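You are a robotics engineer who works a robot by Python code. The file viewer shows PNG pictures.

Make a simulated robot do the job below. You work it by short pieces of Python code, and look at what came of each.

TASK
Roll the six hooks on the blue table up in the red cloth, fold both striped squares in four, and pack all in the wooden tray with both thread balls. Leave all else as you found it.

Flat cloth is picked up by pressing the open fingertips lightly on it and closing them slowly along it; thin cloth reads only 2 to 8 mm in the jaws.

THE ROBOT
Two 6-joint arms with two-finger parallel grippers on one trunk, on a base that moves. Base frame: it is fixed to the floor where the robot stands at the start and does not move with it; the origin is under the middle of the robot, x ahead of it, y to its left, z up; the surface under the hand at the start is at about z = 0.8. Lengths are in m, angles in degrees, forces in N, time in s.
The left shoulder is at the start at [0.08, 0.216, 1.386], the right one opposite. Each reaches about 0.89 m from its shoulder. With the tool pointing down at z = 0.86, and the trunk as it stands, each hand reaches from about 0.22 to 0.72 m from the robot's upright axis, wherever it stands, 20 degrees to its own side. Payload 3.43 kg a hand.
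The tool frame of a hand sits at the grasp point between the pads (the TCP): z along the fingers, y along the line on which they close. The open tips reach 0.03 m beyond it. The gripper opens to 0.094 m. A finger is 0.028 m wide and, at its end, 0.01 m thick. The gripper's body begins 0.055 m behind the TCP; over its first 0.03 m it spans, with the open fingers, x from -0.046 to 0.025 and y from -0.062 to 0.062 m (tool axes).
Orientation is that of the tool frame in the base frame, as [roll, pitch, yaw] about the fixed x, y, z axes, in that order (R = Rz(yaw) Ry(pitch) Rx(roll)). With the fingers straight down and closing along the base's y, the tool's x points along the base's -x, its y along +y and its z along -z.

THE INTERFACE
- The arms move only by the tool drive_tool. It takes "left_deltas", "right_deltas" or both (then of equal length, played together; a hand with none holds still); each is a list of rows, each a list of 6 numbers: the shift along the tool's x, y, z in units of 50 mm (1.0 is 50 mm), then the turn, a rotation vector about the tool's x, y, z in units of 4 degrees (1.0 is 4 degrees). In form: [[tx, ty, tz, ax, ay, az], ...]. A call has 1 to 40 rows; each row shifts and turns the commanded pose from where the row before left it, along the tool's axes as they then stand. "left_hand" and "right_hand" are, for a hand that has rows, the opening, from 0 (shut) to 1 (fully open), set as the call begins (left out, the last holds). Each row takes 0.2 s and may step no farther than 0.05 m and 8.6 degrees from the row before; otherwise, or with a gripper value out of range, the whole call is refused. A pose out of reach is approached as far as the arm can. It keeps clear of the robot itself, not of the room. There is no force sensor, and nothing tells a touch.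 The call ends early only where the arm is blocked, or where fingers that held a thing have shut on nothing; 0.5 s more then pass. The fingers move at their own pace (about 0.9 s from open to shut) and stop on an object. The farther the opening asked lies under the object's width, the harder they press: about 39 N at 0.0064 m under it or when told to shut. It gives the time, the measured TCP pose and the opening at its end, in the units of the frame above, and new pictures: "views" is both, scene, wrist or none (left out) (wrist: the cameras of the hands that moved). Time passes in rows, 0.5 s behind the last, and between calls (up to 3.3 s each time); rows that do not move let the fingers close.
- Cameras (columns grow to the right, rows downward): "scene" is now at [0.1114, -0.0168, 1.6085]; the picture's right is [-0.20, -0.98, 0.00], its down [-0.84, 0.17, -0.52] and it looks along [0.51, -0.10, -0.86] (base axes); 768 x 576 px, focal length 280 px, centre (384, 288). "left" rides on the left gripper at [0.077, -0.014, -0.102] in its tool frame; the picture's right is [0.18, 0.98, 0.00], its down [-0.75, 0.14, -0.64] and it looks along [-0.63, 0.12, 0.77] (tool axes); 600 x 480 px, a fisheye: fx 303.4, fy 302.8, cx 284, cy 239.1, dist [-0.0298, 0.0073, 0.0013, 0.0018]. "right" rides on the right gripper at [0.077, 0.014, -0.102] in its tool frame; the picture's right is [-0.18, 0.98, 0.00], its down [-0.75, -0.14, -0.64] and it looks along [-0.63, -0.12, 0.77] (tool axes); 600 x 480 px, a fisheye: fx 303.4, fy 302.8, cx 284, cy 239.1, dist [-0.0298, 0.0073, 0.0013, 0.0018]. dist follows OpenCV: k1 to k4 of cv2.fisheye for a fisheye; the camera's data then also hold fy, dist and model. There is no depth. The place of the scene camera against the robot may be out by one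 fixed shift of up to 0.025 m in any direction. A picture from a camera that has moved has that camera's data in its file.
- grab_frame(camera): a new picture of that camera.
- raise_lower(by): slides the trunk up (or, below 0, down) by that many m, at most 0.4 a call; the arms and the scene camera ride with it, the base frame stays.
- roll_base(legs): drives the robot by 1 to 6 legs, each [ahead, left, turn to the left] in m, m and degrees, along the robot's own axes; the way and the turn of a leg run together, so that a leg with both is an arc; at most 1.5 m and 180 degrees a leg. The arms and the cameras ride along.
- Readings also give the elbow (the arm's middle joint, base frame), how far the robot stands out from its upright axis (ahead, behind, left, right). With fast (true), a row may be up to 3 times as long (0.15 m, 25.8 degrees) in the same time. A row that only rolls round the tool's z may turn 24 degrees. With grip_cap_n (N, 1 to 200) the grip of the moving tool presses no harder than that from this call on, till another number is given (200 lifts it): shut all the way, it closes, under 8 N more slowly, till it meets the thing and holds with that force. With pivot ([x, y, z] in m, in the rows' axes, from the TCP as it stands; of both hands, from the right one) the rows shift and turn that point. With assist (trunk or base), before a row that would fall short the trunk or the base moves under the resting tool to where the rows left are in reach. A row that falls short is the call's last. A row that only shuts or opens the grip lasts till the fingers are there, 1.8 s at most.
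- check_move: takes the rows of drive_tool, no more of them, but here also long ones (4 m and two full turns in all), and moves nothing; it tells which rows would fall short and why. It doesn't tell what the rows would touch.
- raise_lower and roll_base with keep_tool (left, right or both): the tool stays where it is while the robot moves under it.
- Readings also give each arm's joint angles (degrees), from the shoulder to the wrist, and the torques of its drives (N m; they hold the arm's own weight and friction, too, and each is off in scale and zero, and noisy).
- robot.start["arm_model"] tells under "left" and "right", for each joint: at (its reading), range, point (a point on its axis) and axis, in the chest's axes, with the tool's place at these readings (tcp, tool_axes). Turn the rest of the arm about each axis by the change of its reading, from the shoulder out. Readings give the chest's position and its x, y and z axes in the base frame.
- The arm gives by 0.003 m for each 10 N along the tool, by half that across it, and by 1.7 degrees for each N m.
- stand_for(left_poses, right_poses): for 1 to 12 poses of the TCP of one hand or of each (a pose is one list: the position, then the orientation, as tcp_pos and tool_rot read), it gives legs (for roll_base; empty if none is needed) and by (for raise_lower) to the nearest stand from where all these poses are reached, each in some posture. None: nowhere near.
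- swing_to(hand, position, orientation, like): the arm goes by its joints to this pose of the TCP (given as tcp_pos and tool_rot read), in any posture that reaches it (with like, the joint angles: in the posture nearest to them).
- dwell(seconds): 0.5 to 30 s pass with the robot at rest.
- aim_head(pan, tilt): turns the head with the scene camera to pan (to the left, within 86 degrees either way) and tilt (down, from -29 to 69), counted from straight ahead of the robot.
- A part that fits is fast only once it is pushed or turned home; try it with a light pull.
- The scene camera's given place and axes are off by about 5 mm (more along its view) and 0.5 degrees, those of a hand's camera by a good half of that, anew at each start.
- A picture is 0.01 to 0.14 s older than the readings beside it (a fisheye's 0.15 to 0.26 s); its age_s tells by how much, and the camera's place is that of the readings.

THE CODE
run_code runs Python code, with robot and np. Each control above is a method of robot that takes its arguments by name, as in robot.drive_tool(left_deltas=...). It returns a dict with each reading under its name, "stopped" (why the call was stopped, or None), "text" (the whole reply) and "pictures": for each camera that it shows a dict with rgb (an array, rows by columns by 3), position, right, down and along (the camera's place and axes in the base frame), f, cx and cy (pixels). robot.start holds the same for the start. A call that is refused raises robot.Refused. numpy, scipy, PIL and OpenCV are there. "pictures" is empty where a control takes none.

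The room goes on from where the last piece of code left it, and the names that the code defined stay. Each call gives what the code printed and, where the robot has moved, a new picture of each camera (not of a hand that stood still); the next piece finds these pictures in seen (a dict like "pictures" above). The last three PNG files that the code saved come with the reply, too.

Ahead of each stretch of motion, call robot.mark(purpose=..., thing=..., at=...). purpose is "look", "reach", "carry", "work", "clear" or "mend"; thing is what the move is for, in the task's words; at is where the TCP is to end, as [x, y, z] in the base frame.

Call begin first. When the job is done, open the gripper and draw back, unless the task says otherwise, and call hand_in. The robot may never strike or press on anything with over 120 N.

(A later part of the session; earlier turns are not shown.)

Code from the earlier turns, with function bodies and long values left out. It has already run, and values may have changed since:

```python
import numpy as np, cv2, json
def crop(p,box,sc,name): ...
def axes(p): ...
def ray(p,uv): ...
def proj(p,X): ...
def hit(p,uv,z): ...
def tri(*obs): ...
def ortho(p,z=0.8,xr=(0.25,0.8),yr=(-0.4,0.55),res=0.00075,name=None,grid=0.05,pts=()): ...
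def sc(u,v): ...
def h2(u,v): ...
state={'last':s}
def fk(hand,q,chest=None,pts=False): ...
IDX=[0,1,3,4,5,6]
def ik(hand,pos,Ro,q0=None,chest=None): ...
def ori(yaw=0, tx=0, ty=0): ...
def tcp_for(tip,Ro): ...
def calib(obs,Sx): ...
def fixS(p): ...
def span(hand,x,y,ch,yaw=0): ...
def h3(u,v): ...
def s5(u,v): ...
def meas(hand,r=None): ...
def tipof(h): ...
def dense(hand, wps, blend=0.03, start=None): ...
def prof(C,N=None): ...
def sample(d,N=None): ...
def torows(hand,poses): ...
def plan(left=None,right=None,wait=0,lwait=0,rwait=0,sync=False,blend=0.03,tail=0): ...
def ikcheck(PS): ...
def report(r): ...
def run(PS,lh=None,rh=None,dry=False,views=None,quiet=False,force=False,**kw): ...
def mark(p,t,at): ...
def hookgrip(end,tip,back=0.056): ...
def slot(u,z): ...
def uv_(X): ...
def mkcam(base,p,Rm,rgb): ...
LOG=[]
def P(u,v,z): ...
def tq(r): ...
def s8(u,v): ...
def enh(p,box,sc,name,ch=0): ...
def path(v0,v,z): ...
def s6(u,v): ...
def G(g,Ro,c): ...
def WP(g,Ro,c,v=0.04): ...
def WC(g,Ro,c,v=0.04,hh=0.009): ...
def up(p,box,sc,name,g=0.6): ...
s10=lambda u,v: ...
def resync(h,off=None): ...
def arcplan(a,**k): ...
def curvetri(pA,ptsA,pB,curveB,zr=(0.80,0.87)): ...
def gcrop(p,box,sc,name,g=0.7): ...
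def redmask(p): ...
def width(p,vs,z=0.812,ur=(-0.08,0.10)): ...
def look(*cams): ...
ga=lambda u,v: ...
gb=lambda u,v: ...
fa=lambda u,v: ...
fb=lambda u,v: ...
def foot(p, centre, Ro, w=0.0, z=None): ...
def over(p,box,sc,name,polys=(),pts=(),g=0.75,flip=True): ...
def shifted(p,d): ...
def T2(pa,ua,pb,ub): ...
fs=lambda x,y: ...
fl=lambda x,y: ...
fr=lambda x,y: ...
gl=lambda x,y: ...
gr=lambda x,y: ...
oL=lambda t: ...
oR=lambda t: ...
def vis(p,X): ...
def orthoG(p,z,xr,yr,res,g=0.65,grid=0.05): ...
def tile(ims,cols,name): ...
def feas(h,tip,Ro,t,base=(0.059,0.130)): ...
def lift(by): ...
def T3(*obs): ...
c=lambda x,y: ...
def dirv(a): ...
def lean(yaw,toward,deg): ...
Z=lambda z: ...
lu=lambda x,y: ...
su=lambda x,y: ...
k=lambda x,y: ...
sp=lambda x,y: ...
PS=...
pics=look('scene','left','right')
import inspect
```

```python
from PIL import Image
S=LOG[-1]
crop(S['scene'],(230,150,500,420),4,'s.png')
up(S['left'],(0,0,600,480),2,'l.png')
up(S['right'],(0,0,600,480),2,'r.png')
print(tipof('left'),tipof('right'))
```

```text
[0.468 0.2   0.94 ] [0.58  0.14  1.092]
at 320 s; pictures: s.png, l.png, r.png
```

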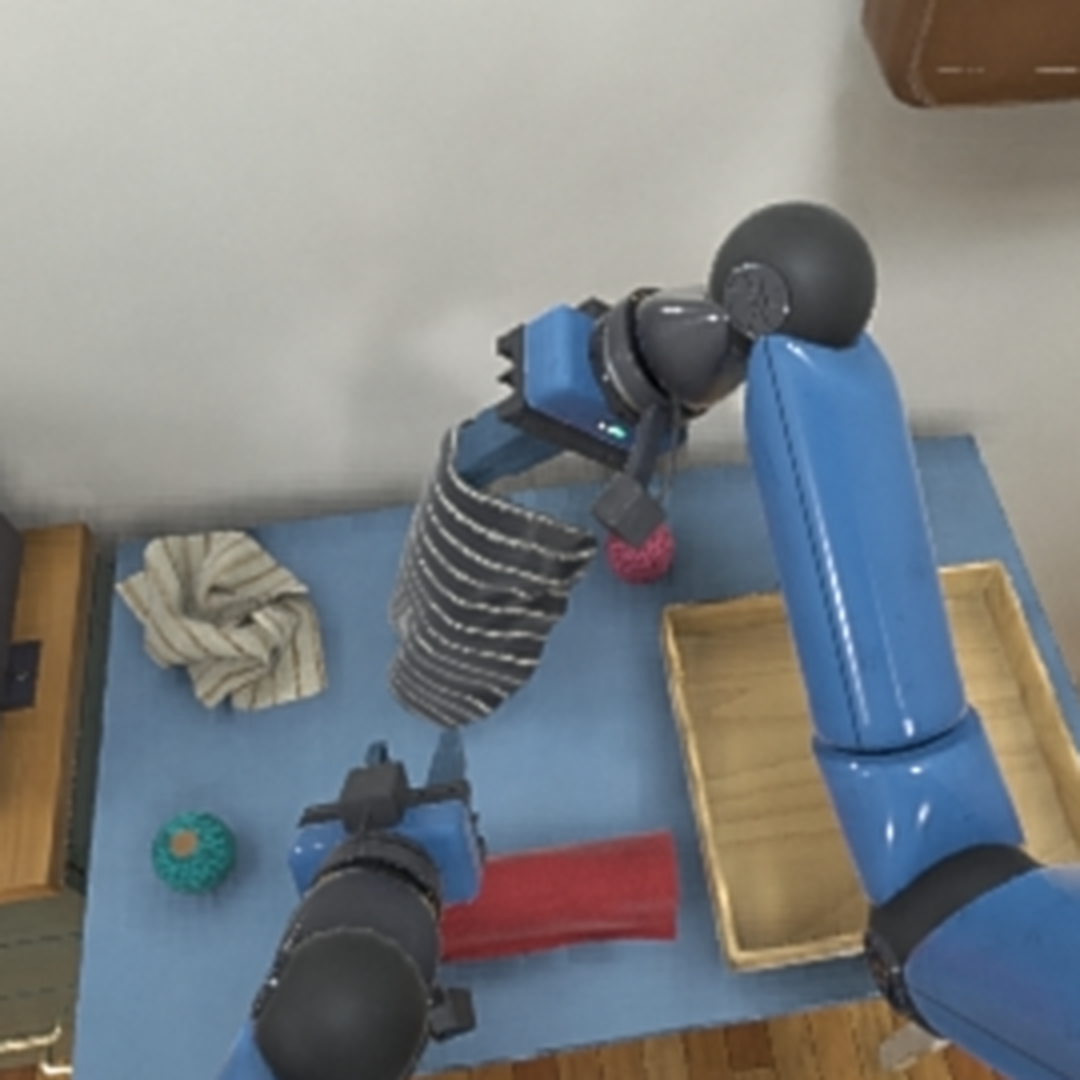

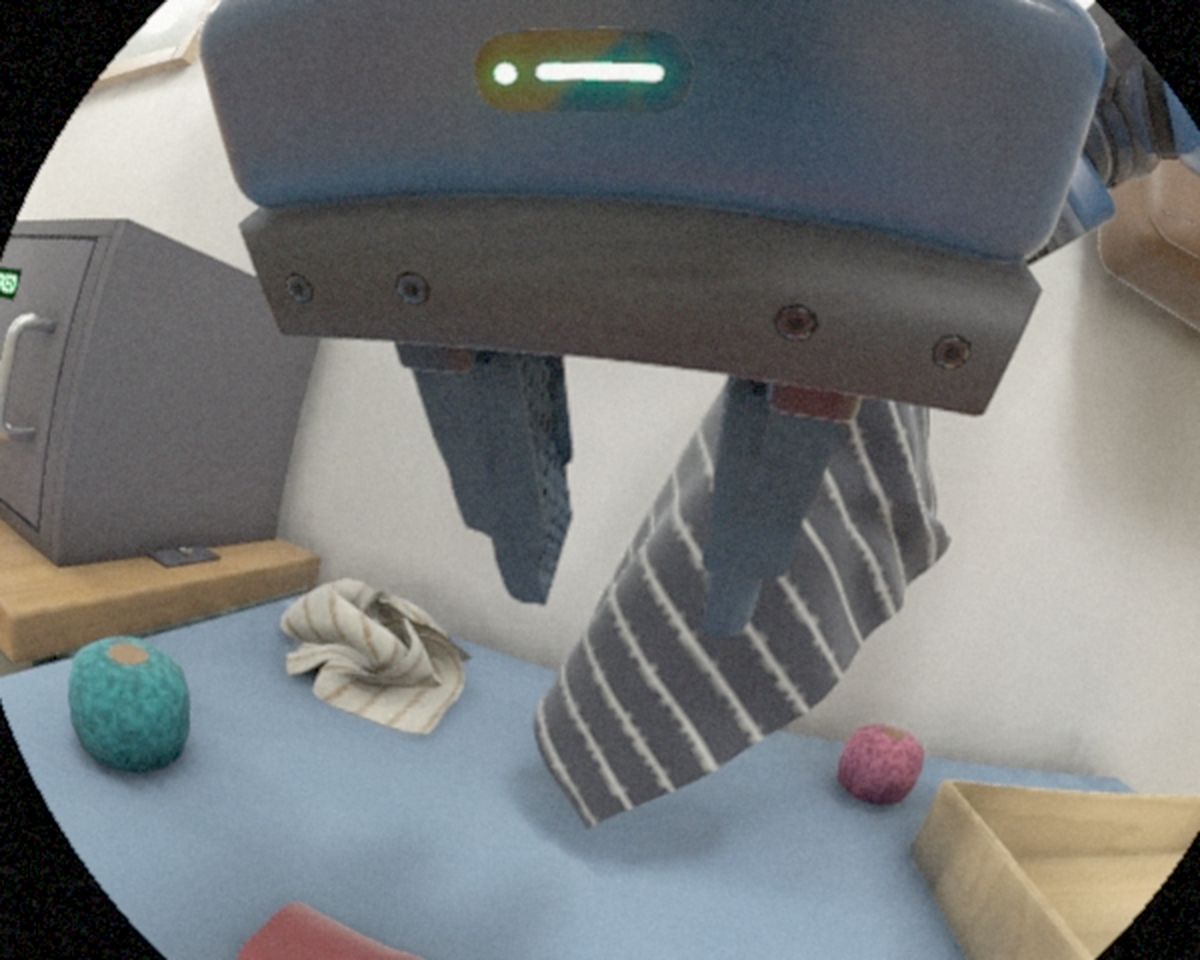

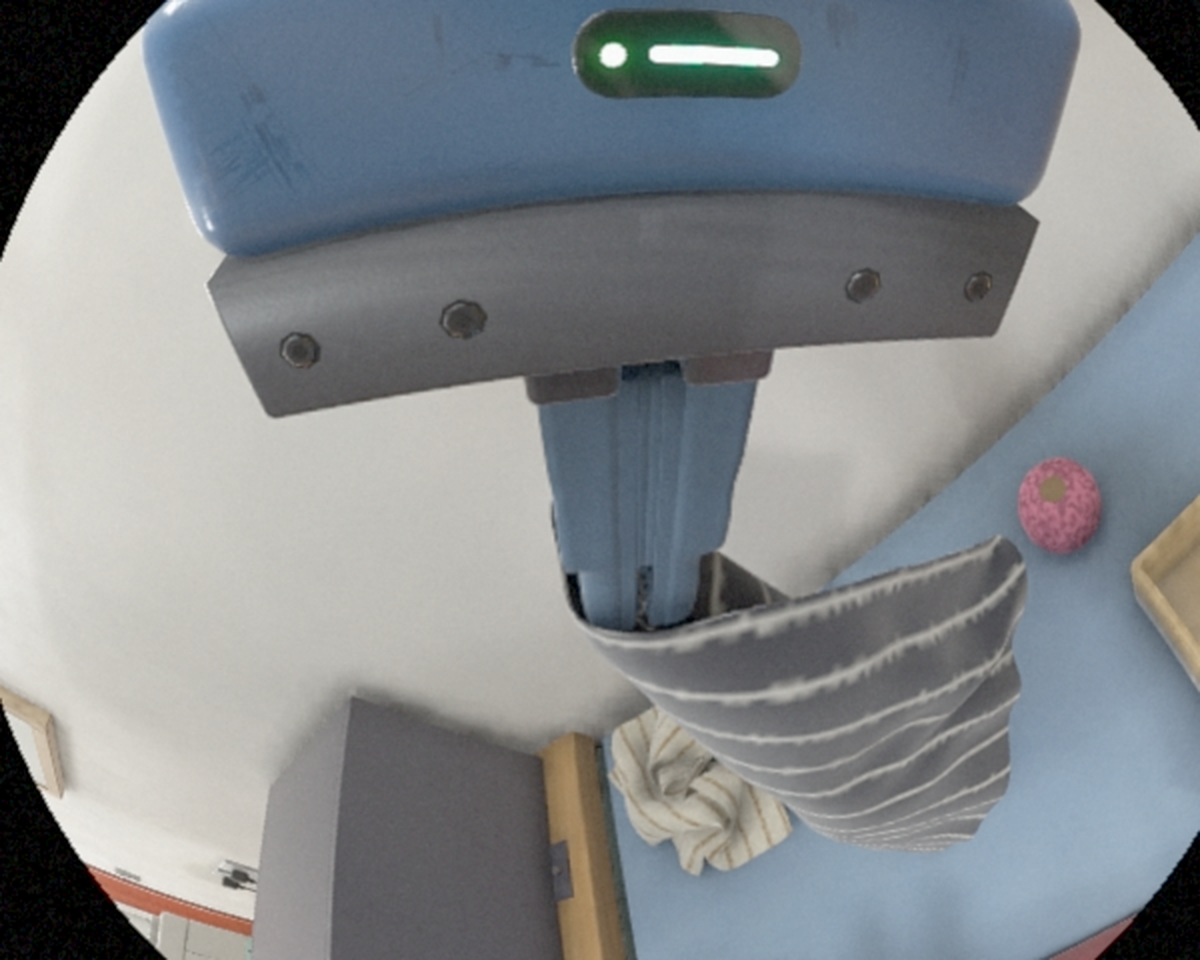

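```python
S=LOG[-1]
Sc=fixS(S['scene'])
def fl(X,Y,sc=2,box=(0,0,600,480)): return (box[2]-1-X/sc+0.25, box[3]-1-Y/sc+0.25)
print('A',T3((S['left'],fl(948,542)),(S['right'],fl(1002,538)),(Sc,(377,282.5))))
print('A lr',T3((S['left'],fl(948,542)),(S['right'],fl(1002,538))))
print('A2',T3((S['left'],fl(948,542)),(S['right'],fl(1025,570)),(Sc,(378.8,286.5))))
print('B',T3((S['left'],fl(592,826)),(Sc,(342.5,331.8))))
ims=[]
for k in range(-9,0):
    d=LOG[k]
    print(k,list(d.keys()))
    if 'scene' in d:
        ims.append(Image.fromarray(d['scene']['rgb']).crop((270,190,450,370)).resize((450,450),Image.LANCZOS))
tile(ims,3,'t.png')
```

```text
A (array([0.5893, 0.0612, 0.9739]), array([3.5, 0.3, 3.6]))
A lr (array([0.5882, 0.0597, 0.9735]), array([1.7, 1.7]))
A2 (array([0.5757, 0.0625, 0.973 ]), array([1.6, 3. , 2.4]))
B (array([0.5309, 0.1883, 0.8235]), array([1., 1.]))
-9 ['left']
-8 ['scene', 'left']
-7 ['scene', 'left']
-6 ['left']
-5 ['left']
-4 ['scene', 'left', 'right']
-3 ['scene', 'left', 'right']
-2 ['scene', 'left', 'right']
-1 ['scene', 'left', 'right']
at 320 s; pictures: t.png
```

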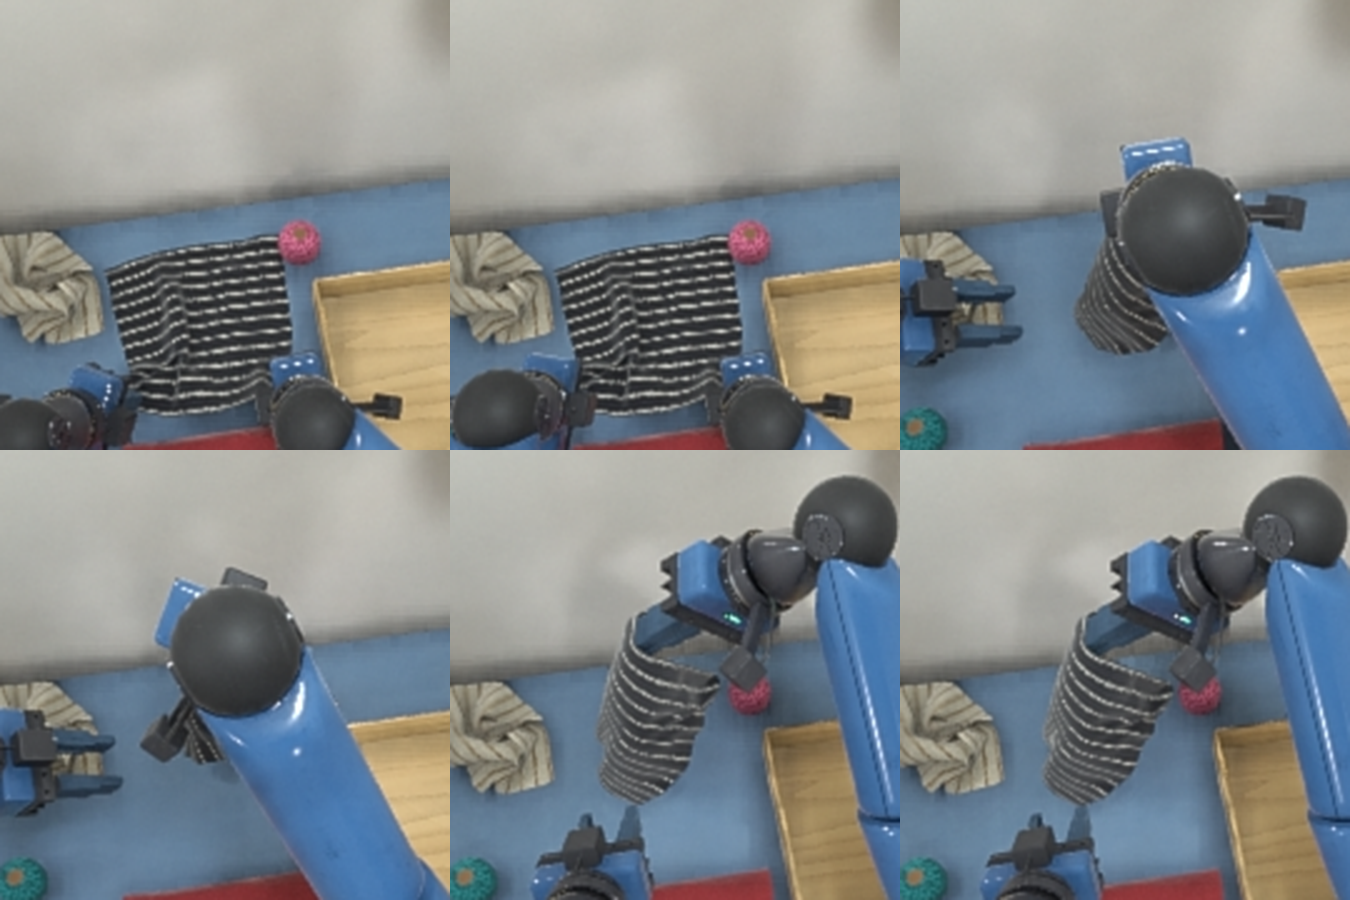

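```python
ims=[]
for k in (-4,-3,-1):
    d=LOG[k]
    for c in ('left','right'):
        ims.append(Image.fromarray(d[c]['rgb']).rotate(180).resize((720,576),Image.LANCZOS))
        print(k,c,np.round(d[c]['position'],3),np.round(d[c]['along'],2))
tile(ims,2,'t.png')
```

```text
-4 left [0.516 0.394 0.964] [ 0.19 -0.98 -0.02]
-4 right [0.46  0.008 1.193] [ 0.6   0.63 -0.49]
-3 left [0.516 0.394 0.964] [ 0.19 -0.98 -0.02]
-3 right [0.442 0.161 1.178] [ 0.88 -0.42 -0.24]
-1 left [0.318 0.199 0.968] [ 1.    0.06 -0.02]
-1 right [0.475 0.071 1.181] [ 0.78  0.35 -0.51]
at 320 s; pictures: t.png
```

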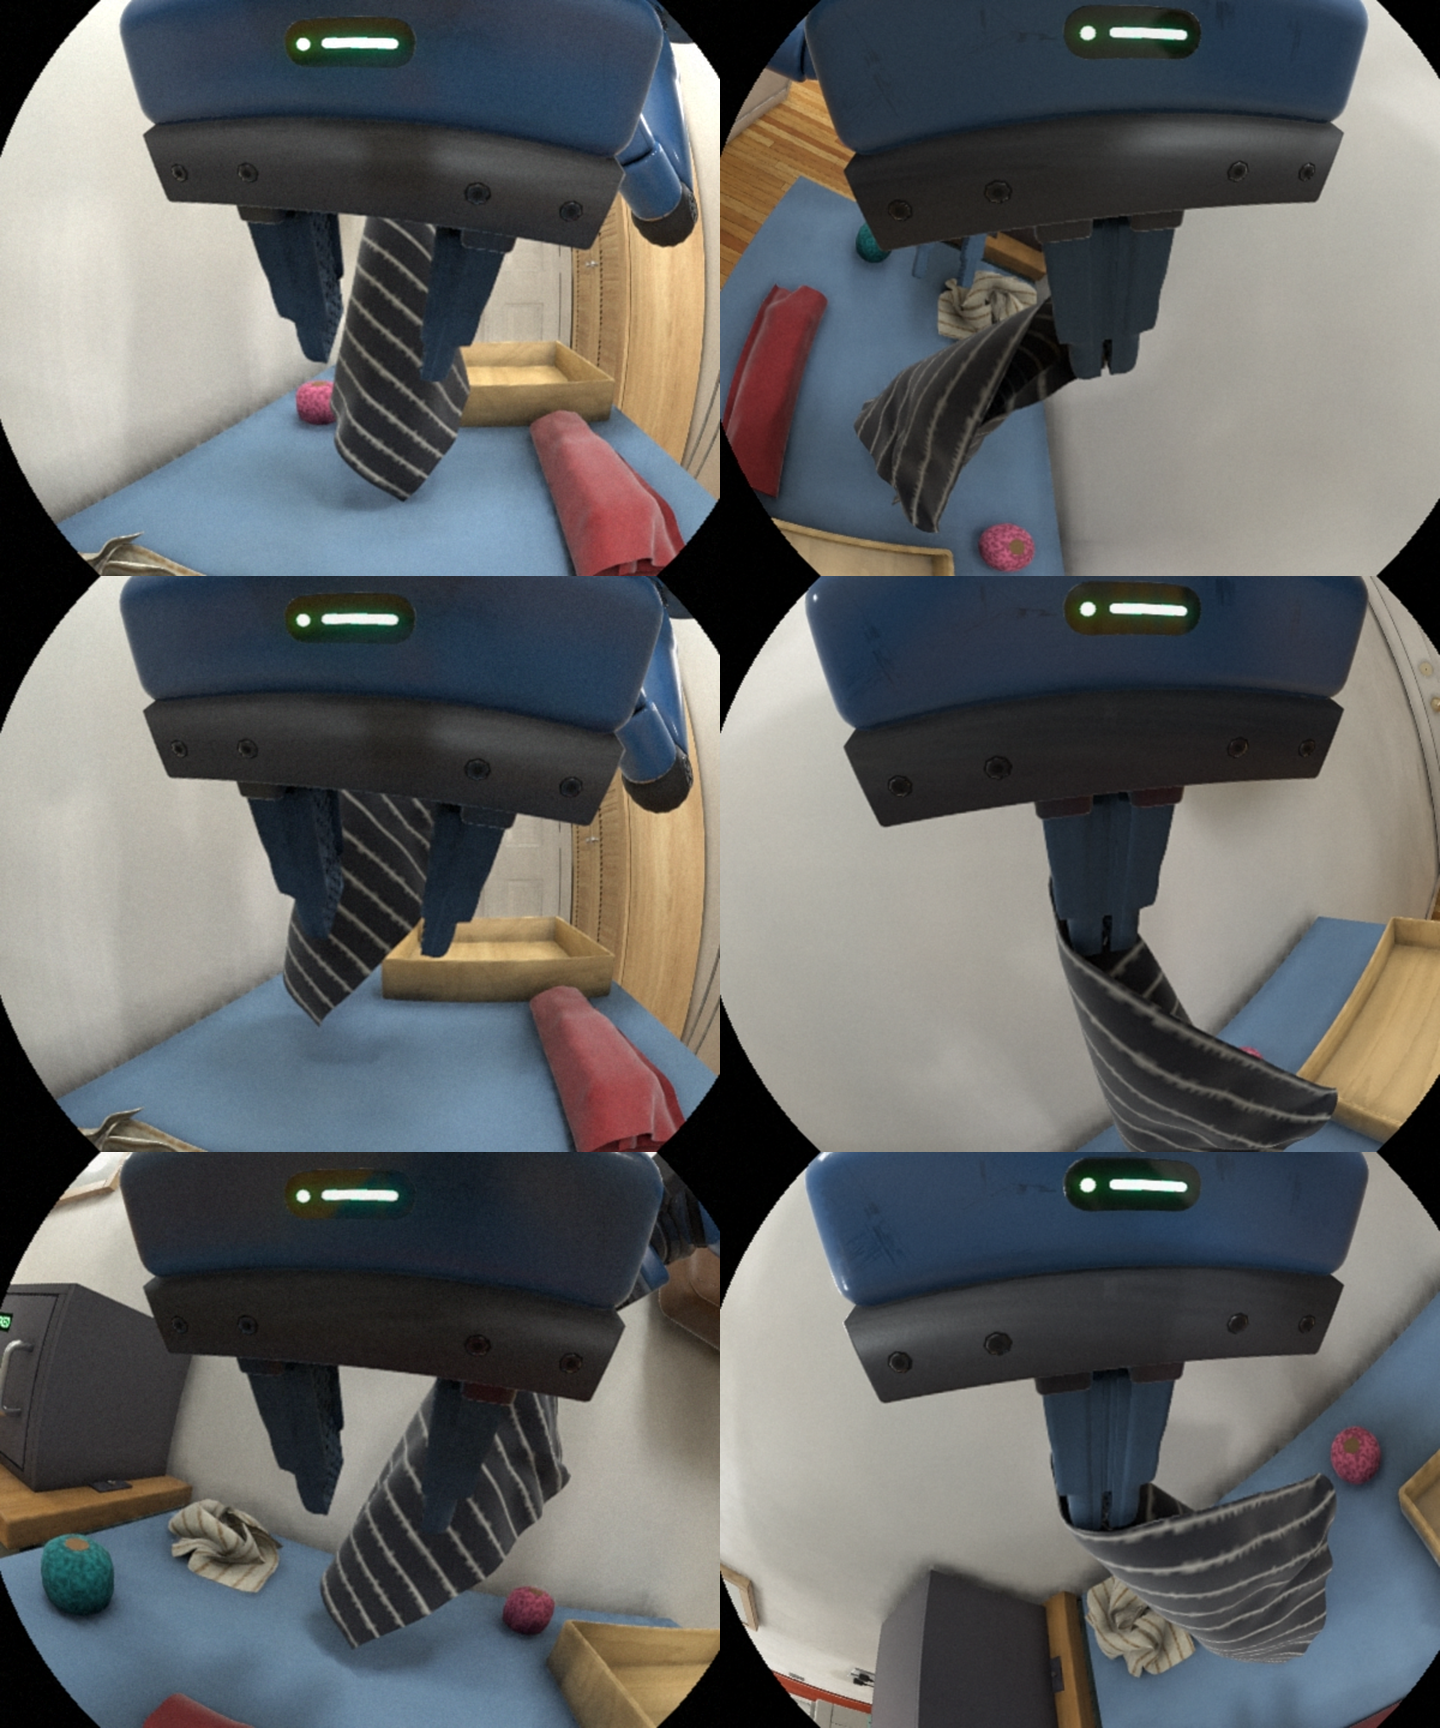

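```python
am=robot.start['arm_model']['right']
print(am if not isinstance(am,dict) else {k:(v if k!='joints' else [(j.get('name'),j['at'],j['range']) for j in v]) for k,v in am.items()})
d=LOG[-3]
for z in (0.96,0.975,0.99): print(hit(d['right'],(87,47),z))
d=LOG[-4]
for z in (0.93,0.95,0.975): print(hit(d['right'],(599-(930-720)/1.2,479-530/1.2),z))
```

```text
{'at': [-2.07, 27.24, 0.0, 79.71, 0.01, -107.02, 2.07], 'range': [[-107.0, 107.0], [-66.0, 124.0], [0.0, 0.0], [2.0, 147.0], [-164.0, 164.0], [-115.0, 115.0], [-172.0, 172.0]], 'point': [[0.0796, -0.2156, 0.1021], [0.0796, -0.2156, 0.0002], [0.1294, -0.2138, -0.0964], [0.2784, -0.2085, -0.305], [0.3863, -0.2046, -0.3108], [0.5927, -0.1971, -0.2478], [0.5927, -0.1971, -0.3178]], 'axis': [[0.0003, 0.0, -1.0], [0.0361, -0.9993, 0.0], [0.0, 0.0, 0.0], [0.0361, -0.9993, 0.0], [0.9559, 0.0345, 0.2918], [0.0361, -0.9993, -0.0001], [-0.001, 0.0001, -1.0]], 'slides': [False, False, False, False, False, False, False], 'tcp': [0.5925, -0.1971, -0.4528], 'tool_axes': [[-1.0, 0.0001, 0.001], [0.0001, 1.0, 0.0001], [-0.001, 0.0001, -1.0]]}
[0.5039 0.0601 0.96  ]
[0.4996 0.067  0.975 ]
[0.4953 0.0739 0.99  ]
[0.5432 0.0225 0.93  ]
[0.5369 0.0213 0.95  ]
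[0.5289 0.0199 0.975 ]
at 320 s; pictures: none, as the robot has not moved
```

```python
for t in (0.02,0.07,0.12):
    for tip in ([0.58,0.14,1.085],[0.54,0.10,1.085],[0.60,0.08,1.085],[0.62,0.12,1.085]):
        out=[]
        for tx in (0,-5,-10,-15,-20,-25):
            q,e=feas('right',np.array(tip),ori(-5,tx,0),t)
            out.append((tx,round(float(np.max(e))*1000 if np.ndim(e) else e*1000,1),int(q[5])))
        print(t,tip,out)
```

```text
0.02 [0.58, 0.14, 1.085] [(0, np.float64(67819.4), -114), (-5, np.float64(56030.3), -114), (-10, np.float64(43719.2), -114), (-15, np.float64(30962.3), -114), (-20, np.float64(17818.4), -114), (-25, np.float64(4334.0), -114)]
0.02 [0.54, 0.1, 1.085] [(0, np.float64(82244.1), -114), (-5, np.float64(69410.7), -114), (-10, np.float64(56231.0), -114), (-15, np.float64(42745.8), -114), (-20, np.float64(28988.0), -114), (-25, np.float64(14984.8), -114)]
0.02 [0.6, 0.08, 1.085] [(0, np.float64(69610.9), -114), (-5, np.float64(57077.2), -114), (-10, np.float64(44109.1), -114), (-15, np.float64(30769.0), -114), (-20, np.float64(17103.4), -114), (-25, np.float64(3148.2), -114)]
0.02 [0.62, 0.12, 1.085] [(0, np.float64(57445.3), -114), (-5, np.float64(46080.7), -114), (-10, np.float64(34058.5), -114), (-15, np.float64(21504.8), -114), (-20, np.float64(8504.7), -114), (-25, np.float64(0.0), -113)]
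0.07 [0.58, 0.14, 1.085] [(0, np.float64(41364.7), -114), (-5, np.float64(29951.4), -114), (-10, np.float64(17994.1), -114), (-15, np.float64(5579.7), -114), (-20, np.float64(0.0), -112), (-25, np.float64(0.0), -108)]
0.07 [0.54, 0.1, 1.085] [(0, np.float64(56019.2), -114), (-5, np.float64(43386.2), -114), (-10, np.float64(30416.3), -114), (-15, np.float64(17151.4), -114), (-20, np.float64(3626.4), -114), (-25, np.float64(0.0), -111)]
0.07 [0.6, 0.08, 1.085] [(0, np.float64(43200.3), -114), (-5, np.float64(31022.6), -114), (-10, np.float64(18363.5), -114), (-15, np.float64(5300.9), -114), (-20, np.float64(0.0), -112), (-25, np.float64(0.0), -107)]
0.07 [0.62, 0.12, 1.085] [(0, np.float64(30694.3), -114), (-5, np.float64(19838.9), -114), (-10, np.float64(8250.8), -114), (-15, np.float64(0.0), -113), (-20, np.float64(0.0), -110), (-25, np.float64(0.0), -105)]
0.12 [0.58, 0.14, 1.085] [(0, np.float64(13295.8), -114), (-5, np.float64(2422.8), -114), (-10, np.float64(0.0), -112), (-15, np.float64(0.0), -108), (-20, np.float64(0.0), -104), (-25, np.float64(0.0), -100)]
0.12 [0.54, 0.1, 1.085] [(0, np.float64(28716.4), -114), (-5, np.float64(16401.6), -114), (-10, np.float64(3731.9), -114), (-15, np.float64(0.0), -112), (-20, np.float64(0.0), -107), (-25, np.float64(0.0), -102)]
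0.12 [0.6, 0.08, 1.085] [(0, np.float64(15229.7), -114), (-5, np.float64(3579.8), -114), (-10, np.float64(0.0), -112), (-15, np.float64(0.0), -108), (-20, np.float64(0.0), -104), (-25, np.float64(0.0), -99)]
0.12 [0.62, 0.12, 1.085] [(0, np.float64(2095.2), -114), (-5, np.float64(0.0), -112), (-10, np.float64(0.0), -109), (-15, np.float64(0.0), -106), (-20, np.float64(0.0), -102), (-25, np.float64(0.0), -97)]
at 320 s; pictures: none, as the robot has not moved
```

```python
mark('work','dark striped square',[0.62,0.12,1.088])
r=robot.raise_lower(by=0.10,keep_tool='both'); state['last']=r; report(r); print(r['stopped'])
PS=plan(right=[([0.62,0.12,1.088],ori(-5,-5,0),0.03)],tail=2)
run(PS)
look('scene','left','right')
S=LOG[-1]
crop(S['scene'],(230,150,500,420),4,'s.png')
up(S['left'],(0,0,600,480),2,'l.png')
up(S['right'],(0,0,600,480),2,'r.png')
```

```text
left tip [0.4678 0.2007 0.9402] err mm [-0.1  0.8  0.3] deg 0.3 w 0.0361 q [-37.7, -25.5, 0.0, 109.1, -33.2, -41.8, 54.1]
right tip [0.5793 0.1403 1.0908] err mm [-0.7  0.2 -1.3] deg 0.3 w 0.0017 q [-9.3, 8.5, 0.0, 106.5, 40.4, -89.7, 23.4]
t 322.4 stopped None chest [0.0594, 0.1301, 1.505]
None
9 rows
left tip [0.4676 0.2006 0.9406] err mm [-0.3  0.6  0.7] deg 0.3 w 0.0361 q [-37.7, -25.5, 0.0, 109.2, -33.2, -41.9, 54.0]
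right tip [0.6194 0.1199 1.0875] err mm [-0.8 -0.2 -0.5] deg 0.5 w 0.0017 q [-24.0, 28.4, 0.0, 89.9, -2.1, -113.3, 27.8]
t 324.3 stopped None chest [0.0592, 0.1298, 1.505]
at 325 s; pictures: scene, right, s.png, l.png, r.png
```

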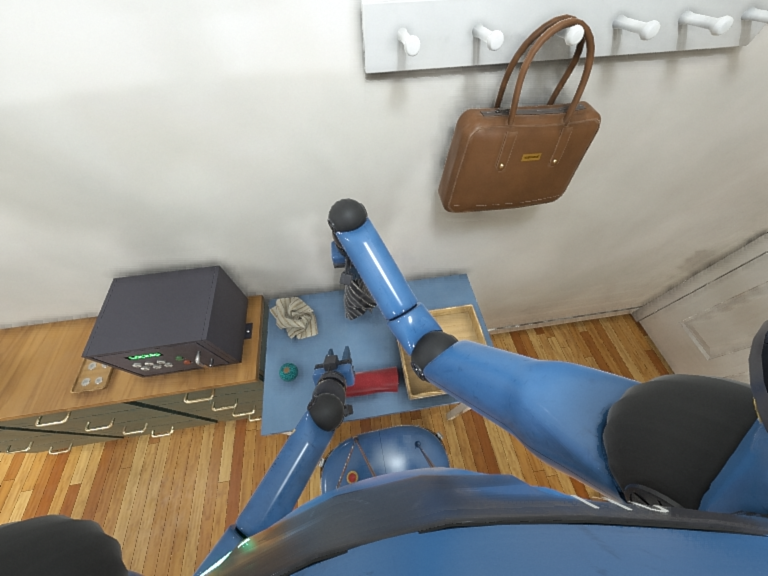

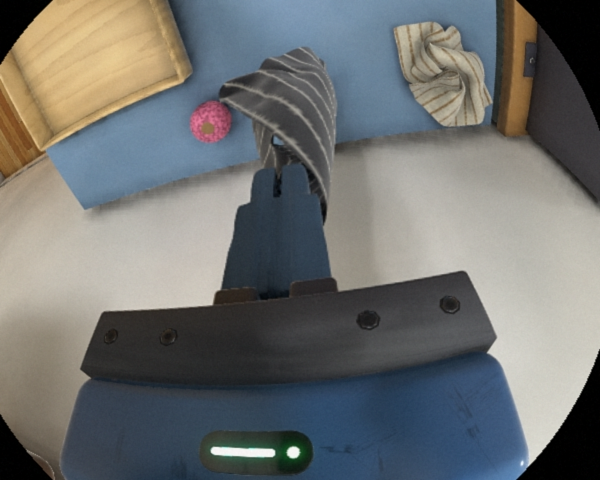

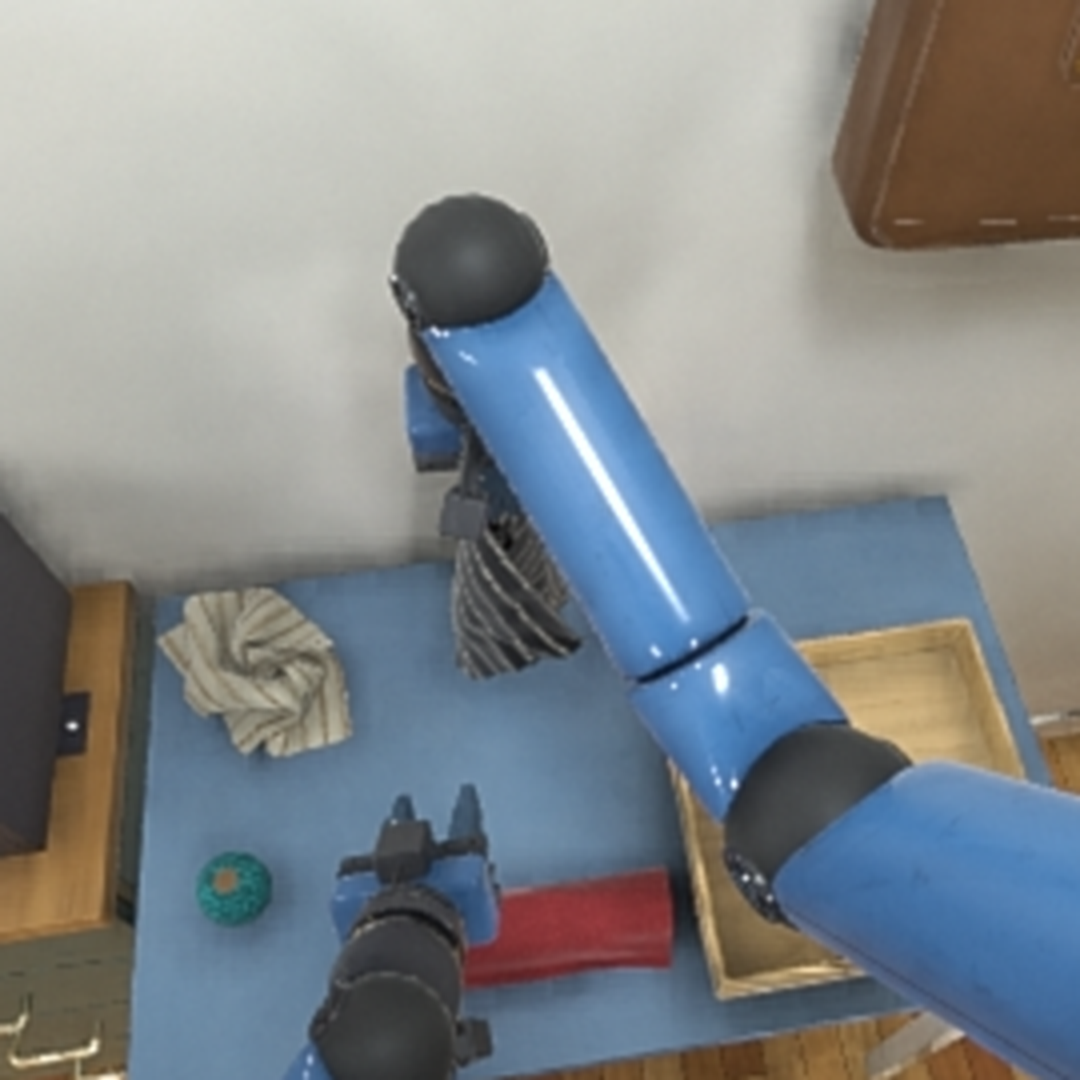

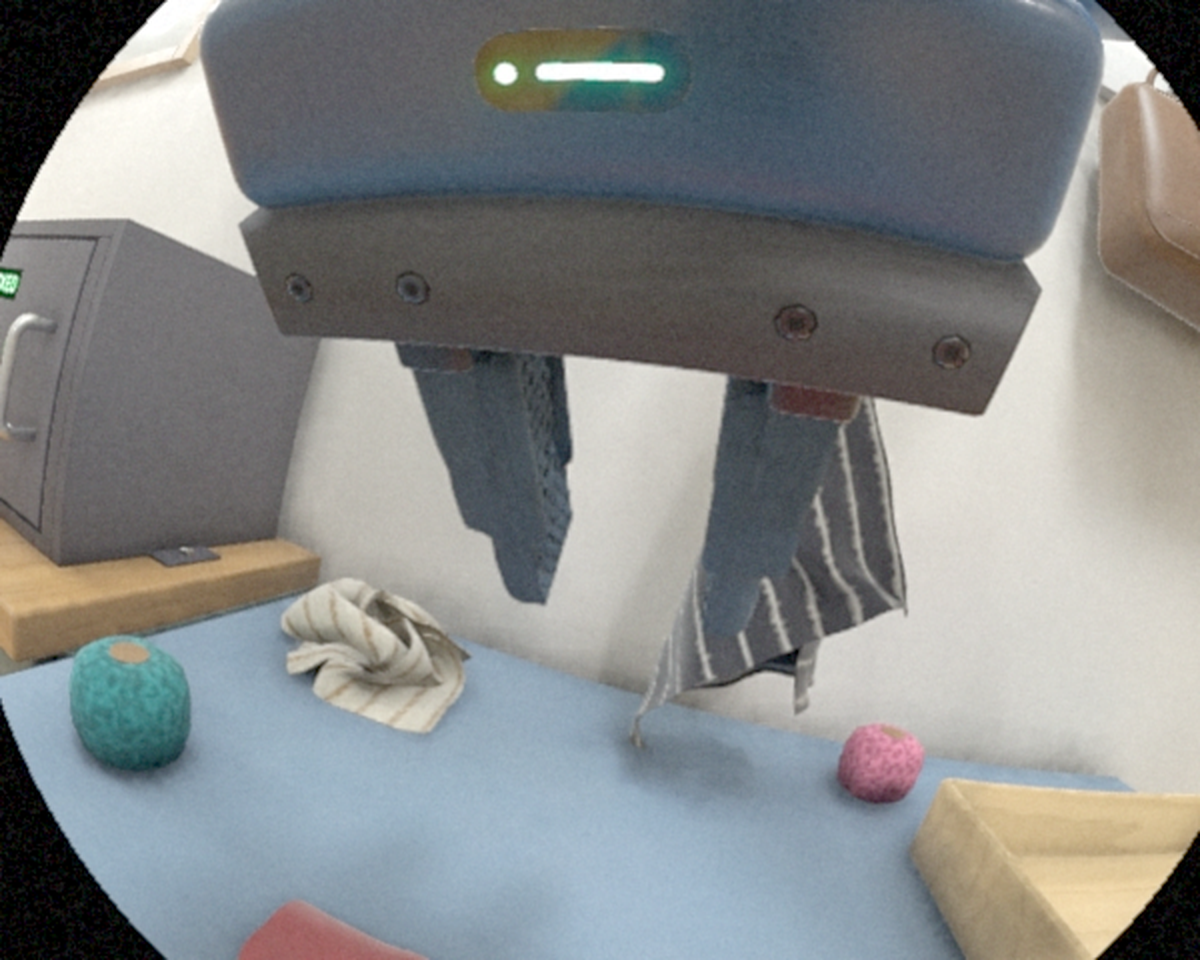

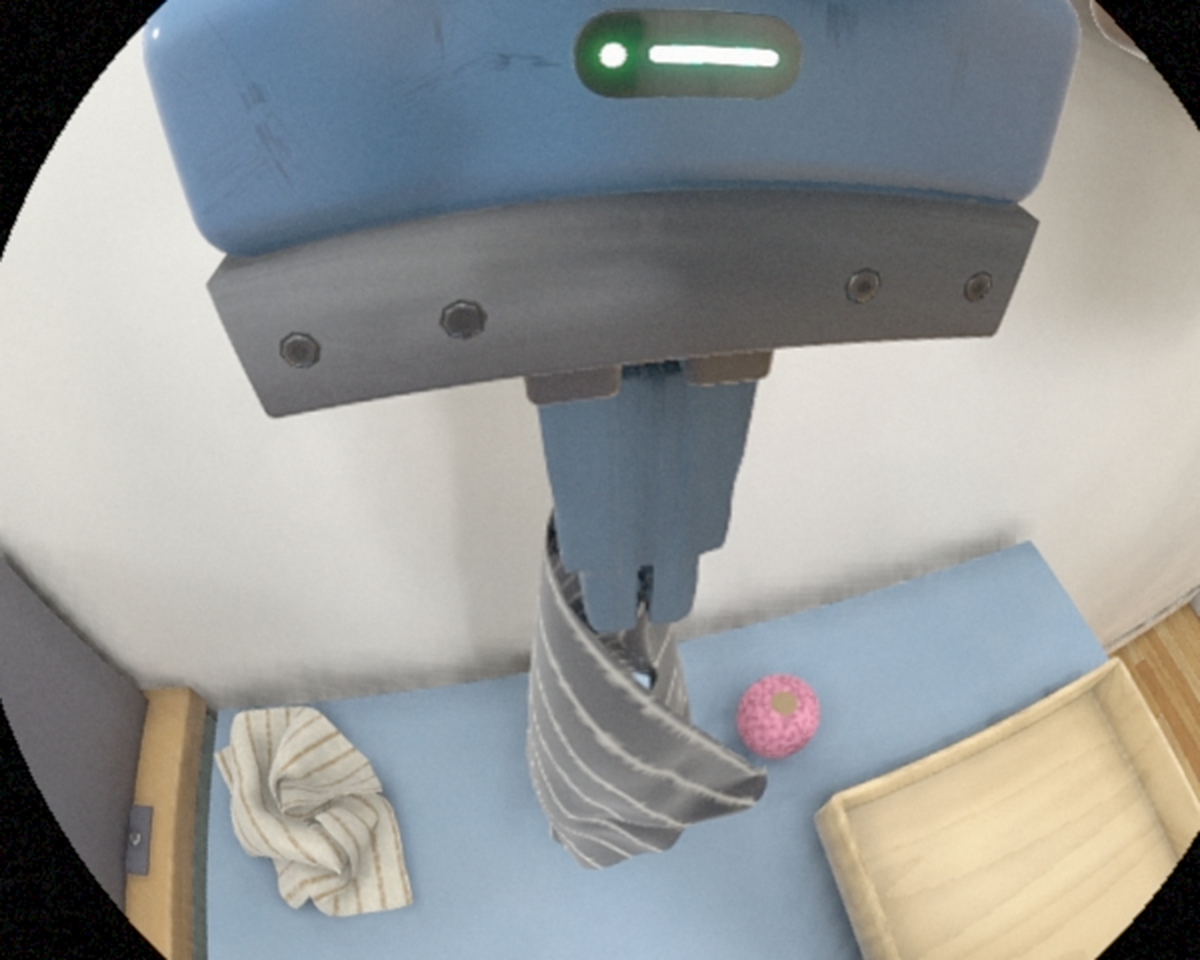

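```python
S=LOG[-1];Sc=fixS(S['scene'])
A=T3((S['left'],fl(905,612)),(S['right'],fl(765,772)));print('A',A)
A3=T3((S['left'],fl(905,612)),(S['right'],fl(765,772)),(Sc,(230+580/4-.4,150+642/4-.4)));print('A3',A3)
print('s2',T3((S['left'],fl(898,606)),(S['right'],fl(755,803))))
print('s3',T3((S['left'],fl(860,620)),(S['right'],fl(685,828))))
print('s4',T3((S['left'],fl(820,638)),(S['right'],fl(675,847))))
up(S['left'],(120,90,300,300),5,'l.png'); up(S['right'],(190,30,370,240),5,'r.png')
```

```text
A (array([0.5975, 0.0656, 0.9337]), array([0.2, 0.2]))
A3 (array([0.5883, 0.0712, 0.9338]), array([ 1.7, 10.1, 10.8]))
s2 (array([0.5837, 0.0766, 0.9374]), array([0., 0.]))
s3 (array([0.5816, 0.1023, 0.9273]), array([7.3, 7.3]))
s4 (array([0.5779, 0.1138, 0.9155]), array([1.5, 1.5]))
at 325 s; pictures: l.png, r.png
```

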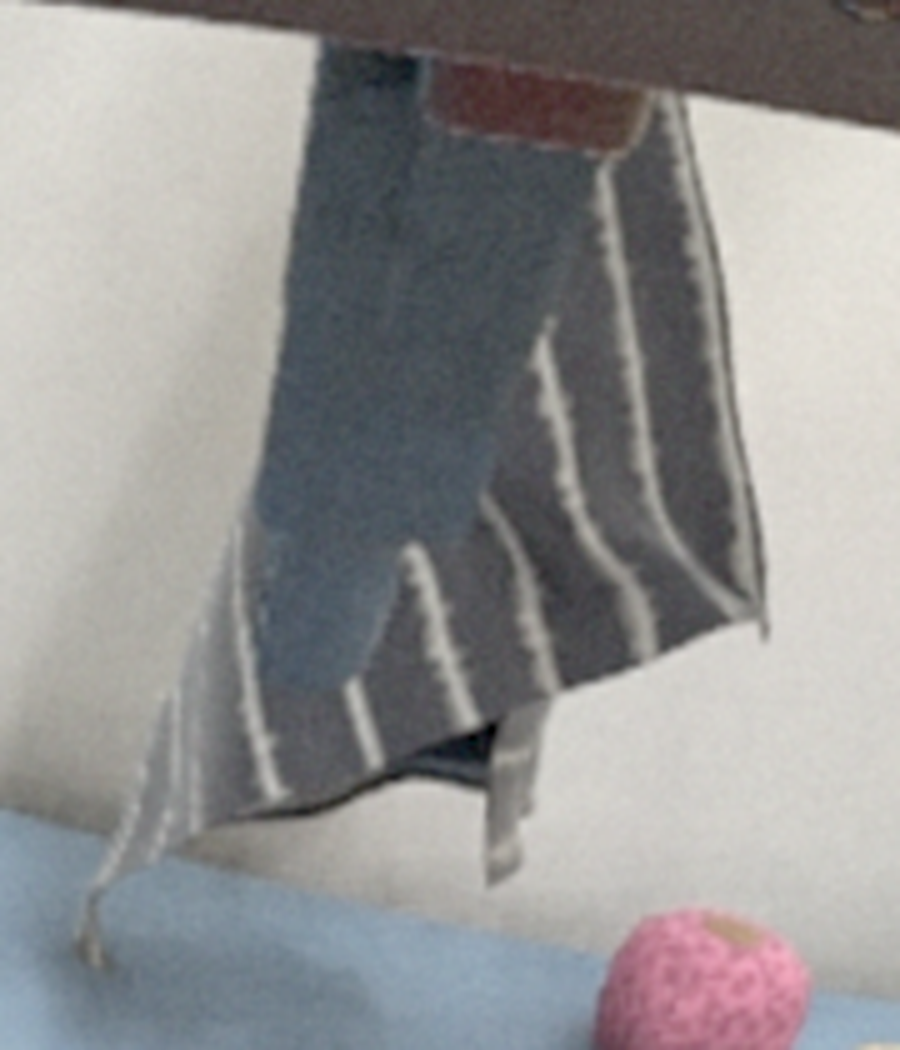

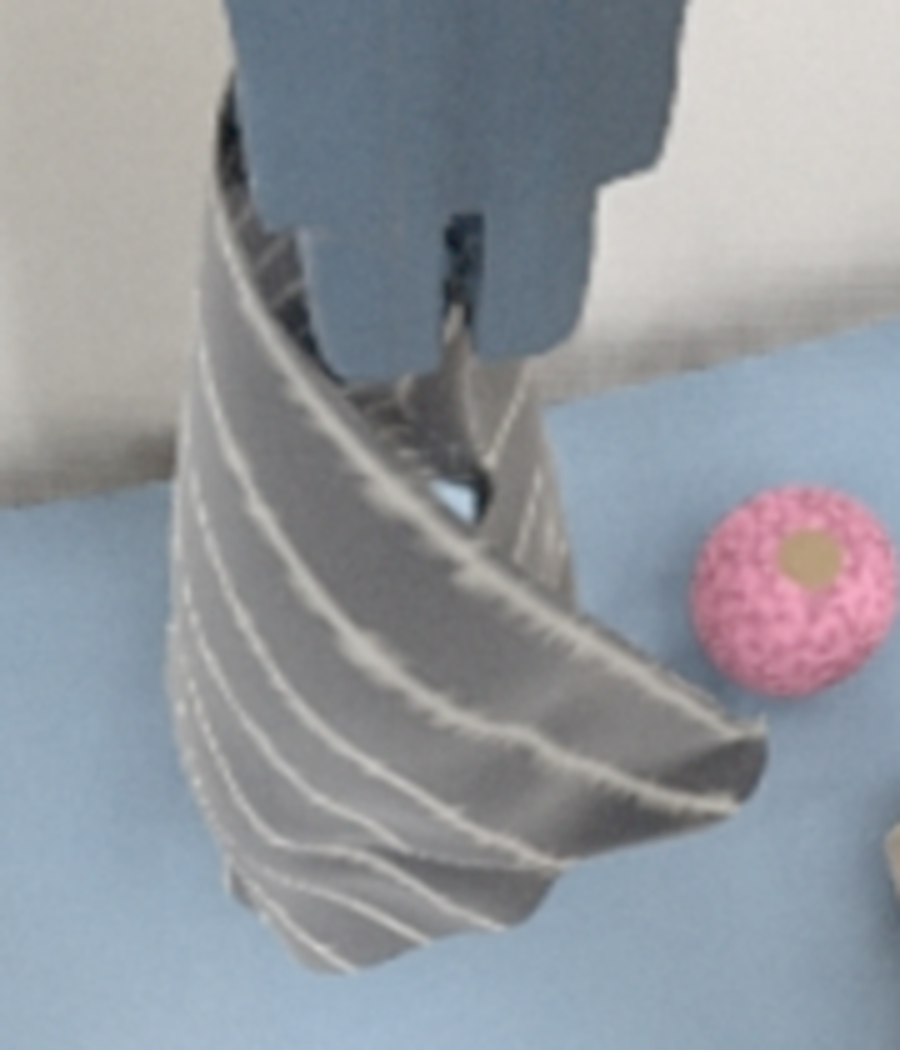

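```python
mark('reach','dark striped square',[0.585,0.163,0.936])
RL=lean(3,183,60); print(RL[:,2])
PS=plan(left=[([0.519,0.160,0.969],RL,0.02)],right=[([0.62,0.12,1.088],ori(-120,-5,0))],lwait=8,tail=3)
run(PS,lh=0.045)
look('scene','left','right')
S=LOG[-1]
crop(S['scene'],(230,150,500,420),4,'s.png')
up(S['left'],(0,0,600,480),2,'l.png')
up(S['right'],(0,0,600,480),2,'r.png')
```

```text
[ 0.8648  0.0453 -0.5   ]
19 rows
left tip [0.5194 0.1603 0.9696] err mm [0.4 0.3 0.6] deg 0.0 w 0.0451 q [-48.0, -13.8, 0.0, 100.2, -55.4, -54.8, 71.5]
right tip [0.6195 0.12   1.088 ] err mm [-0.5 -0.1  0. ] deg 0.2 w 0.0017 q [-24.0, 28.6, 0.0, 89.7, -2.1, -113.6, 142.9]
t 328.9 stopped None chest [0.0595, 0.1302, 1.505]
at 329 s; pictures: scene, right, left, s.png, l.png, r.png
```

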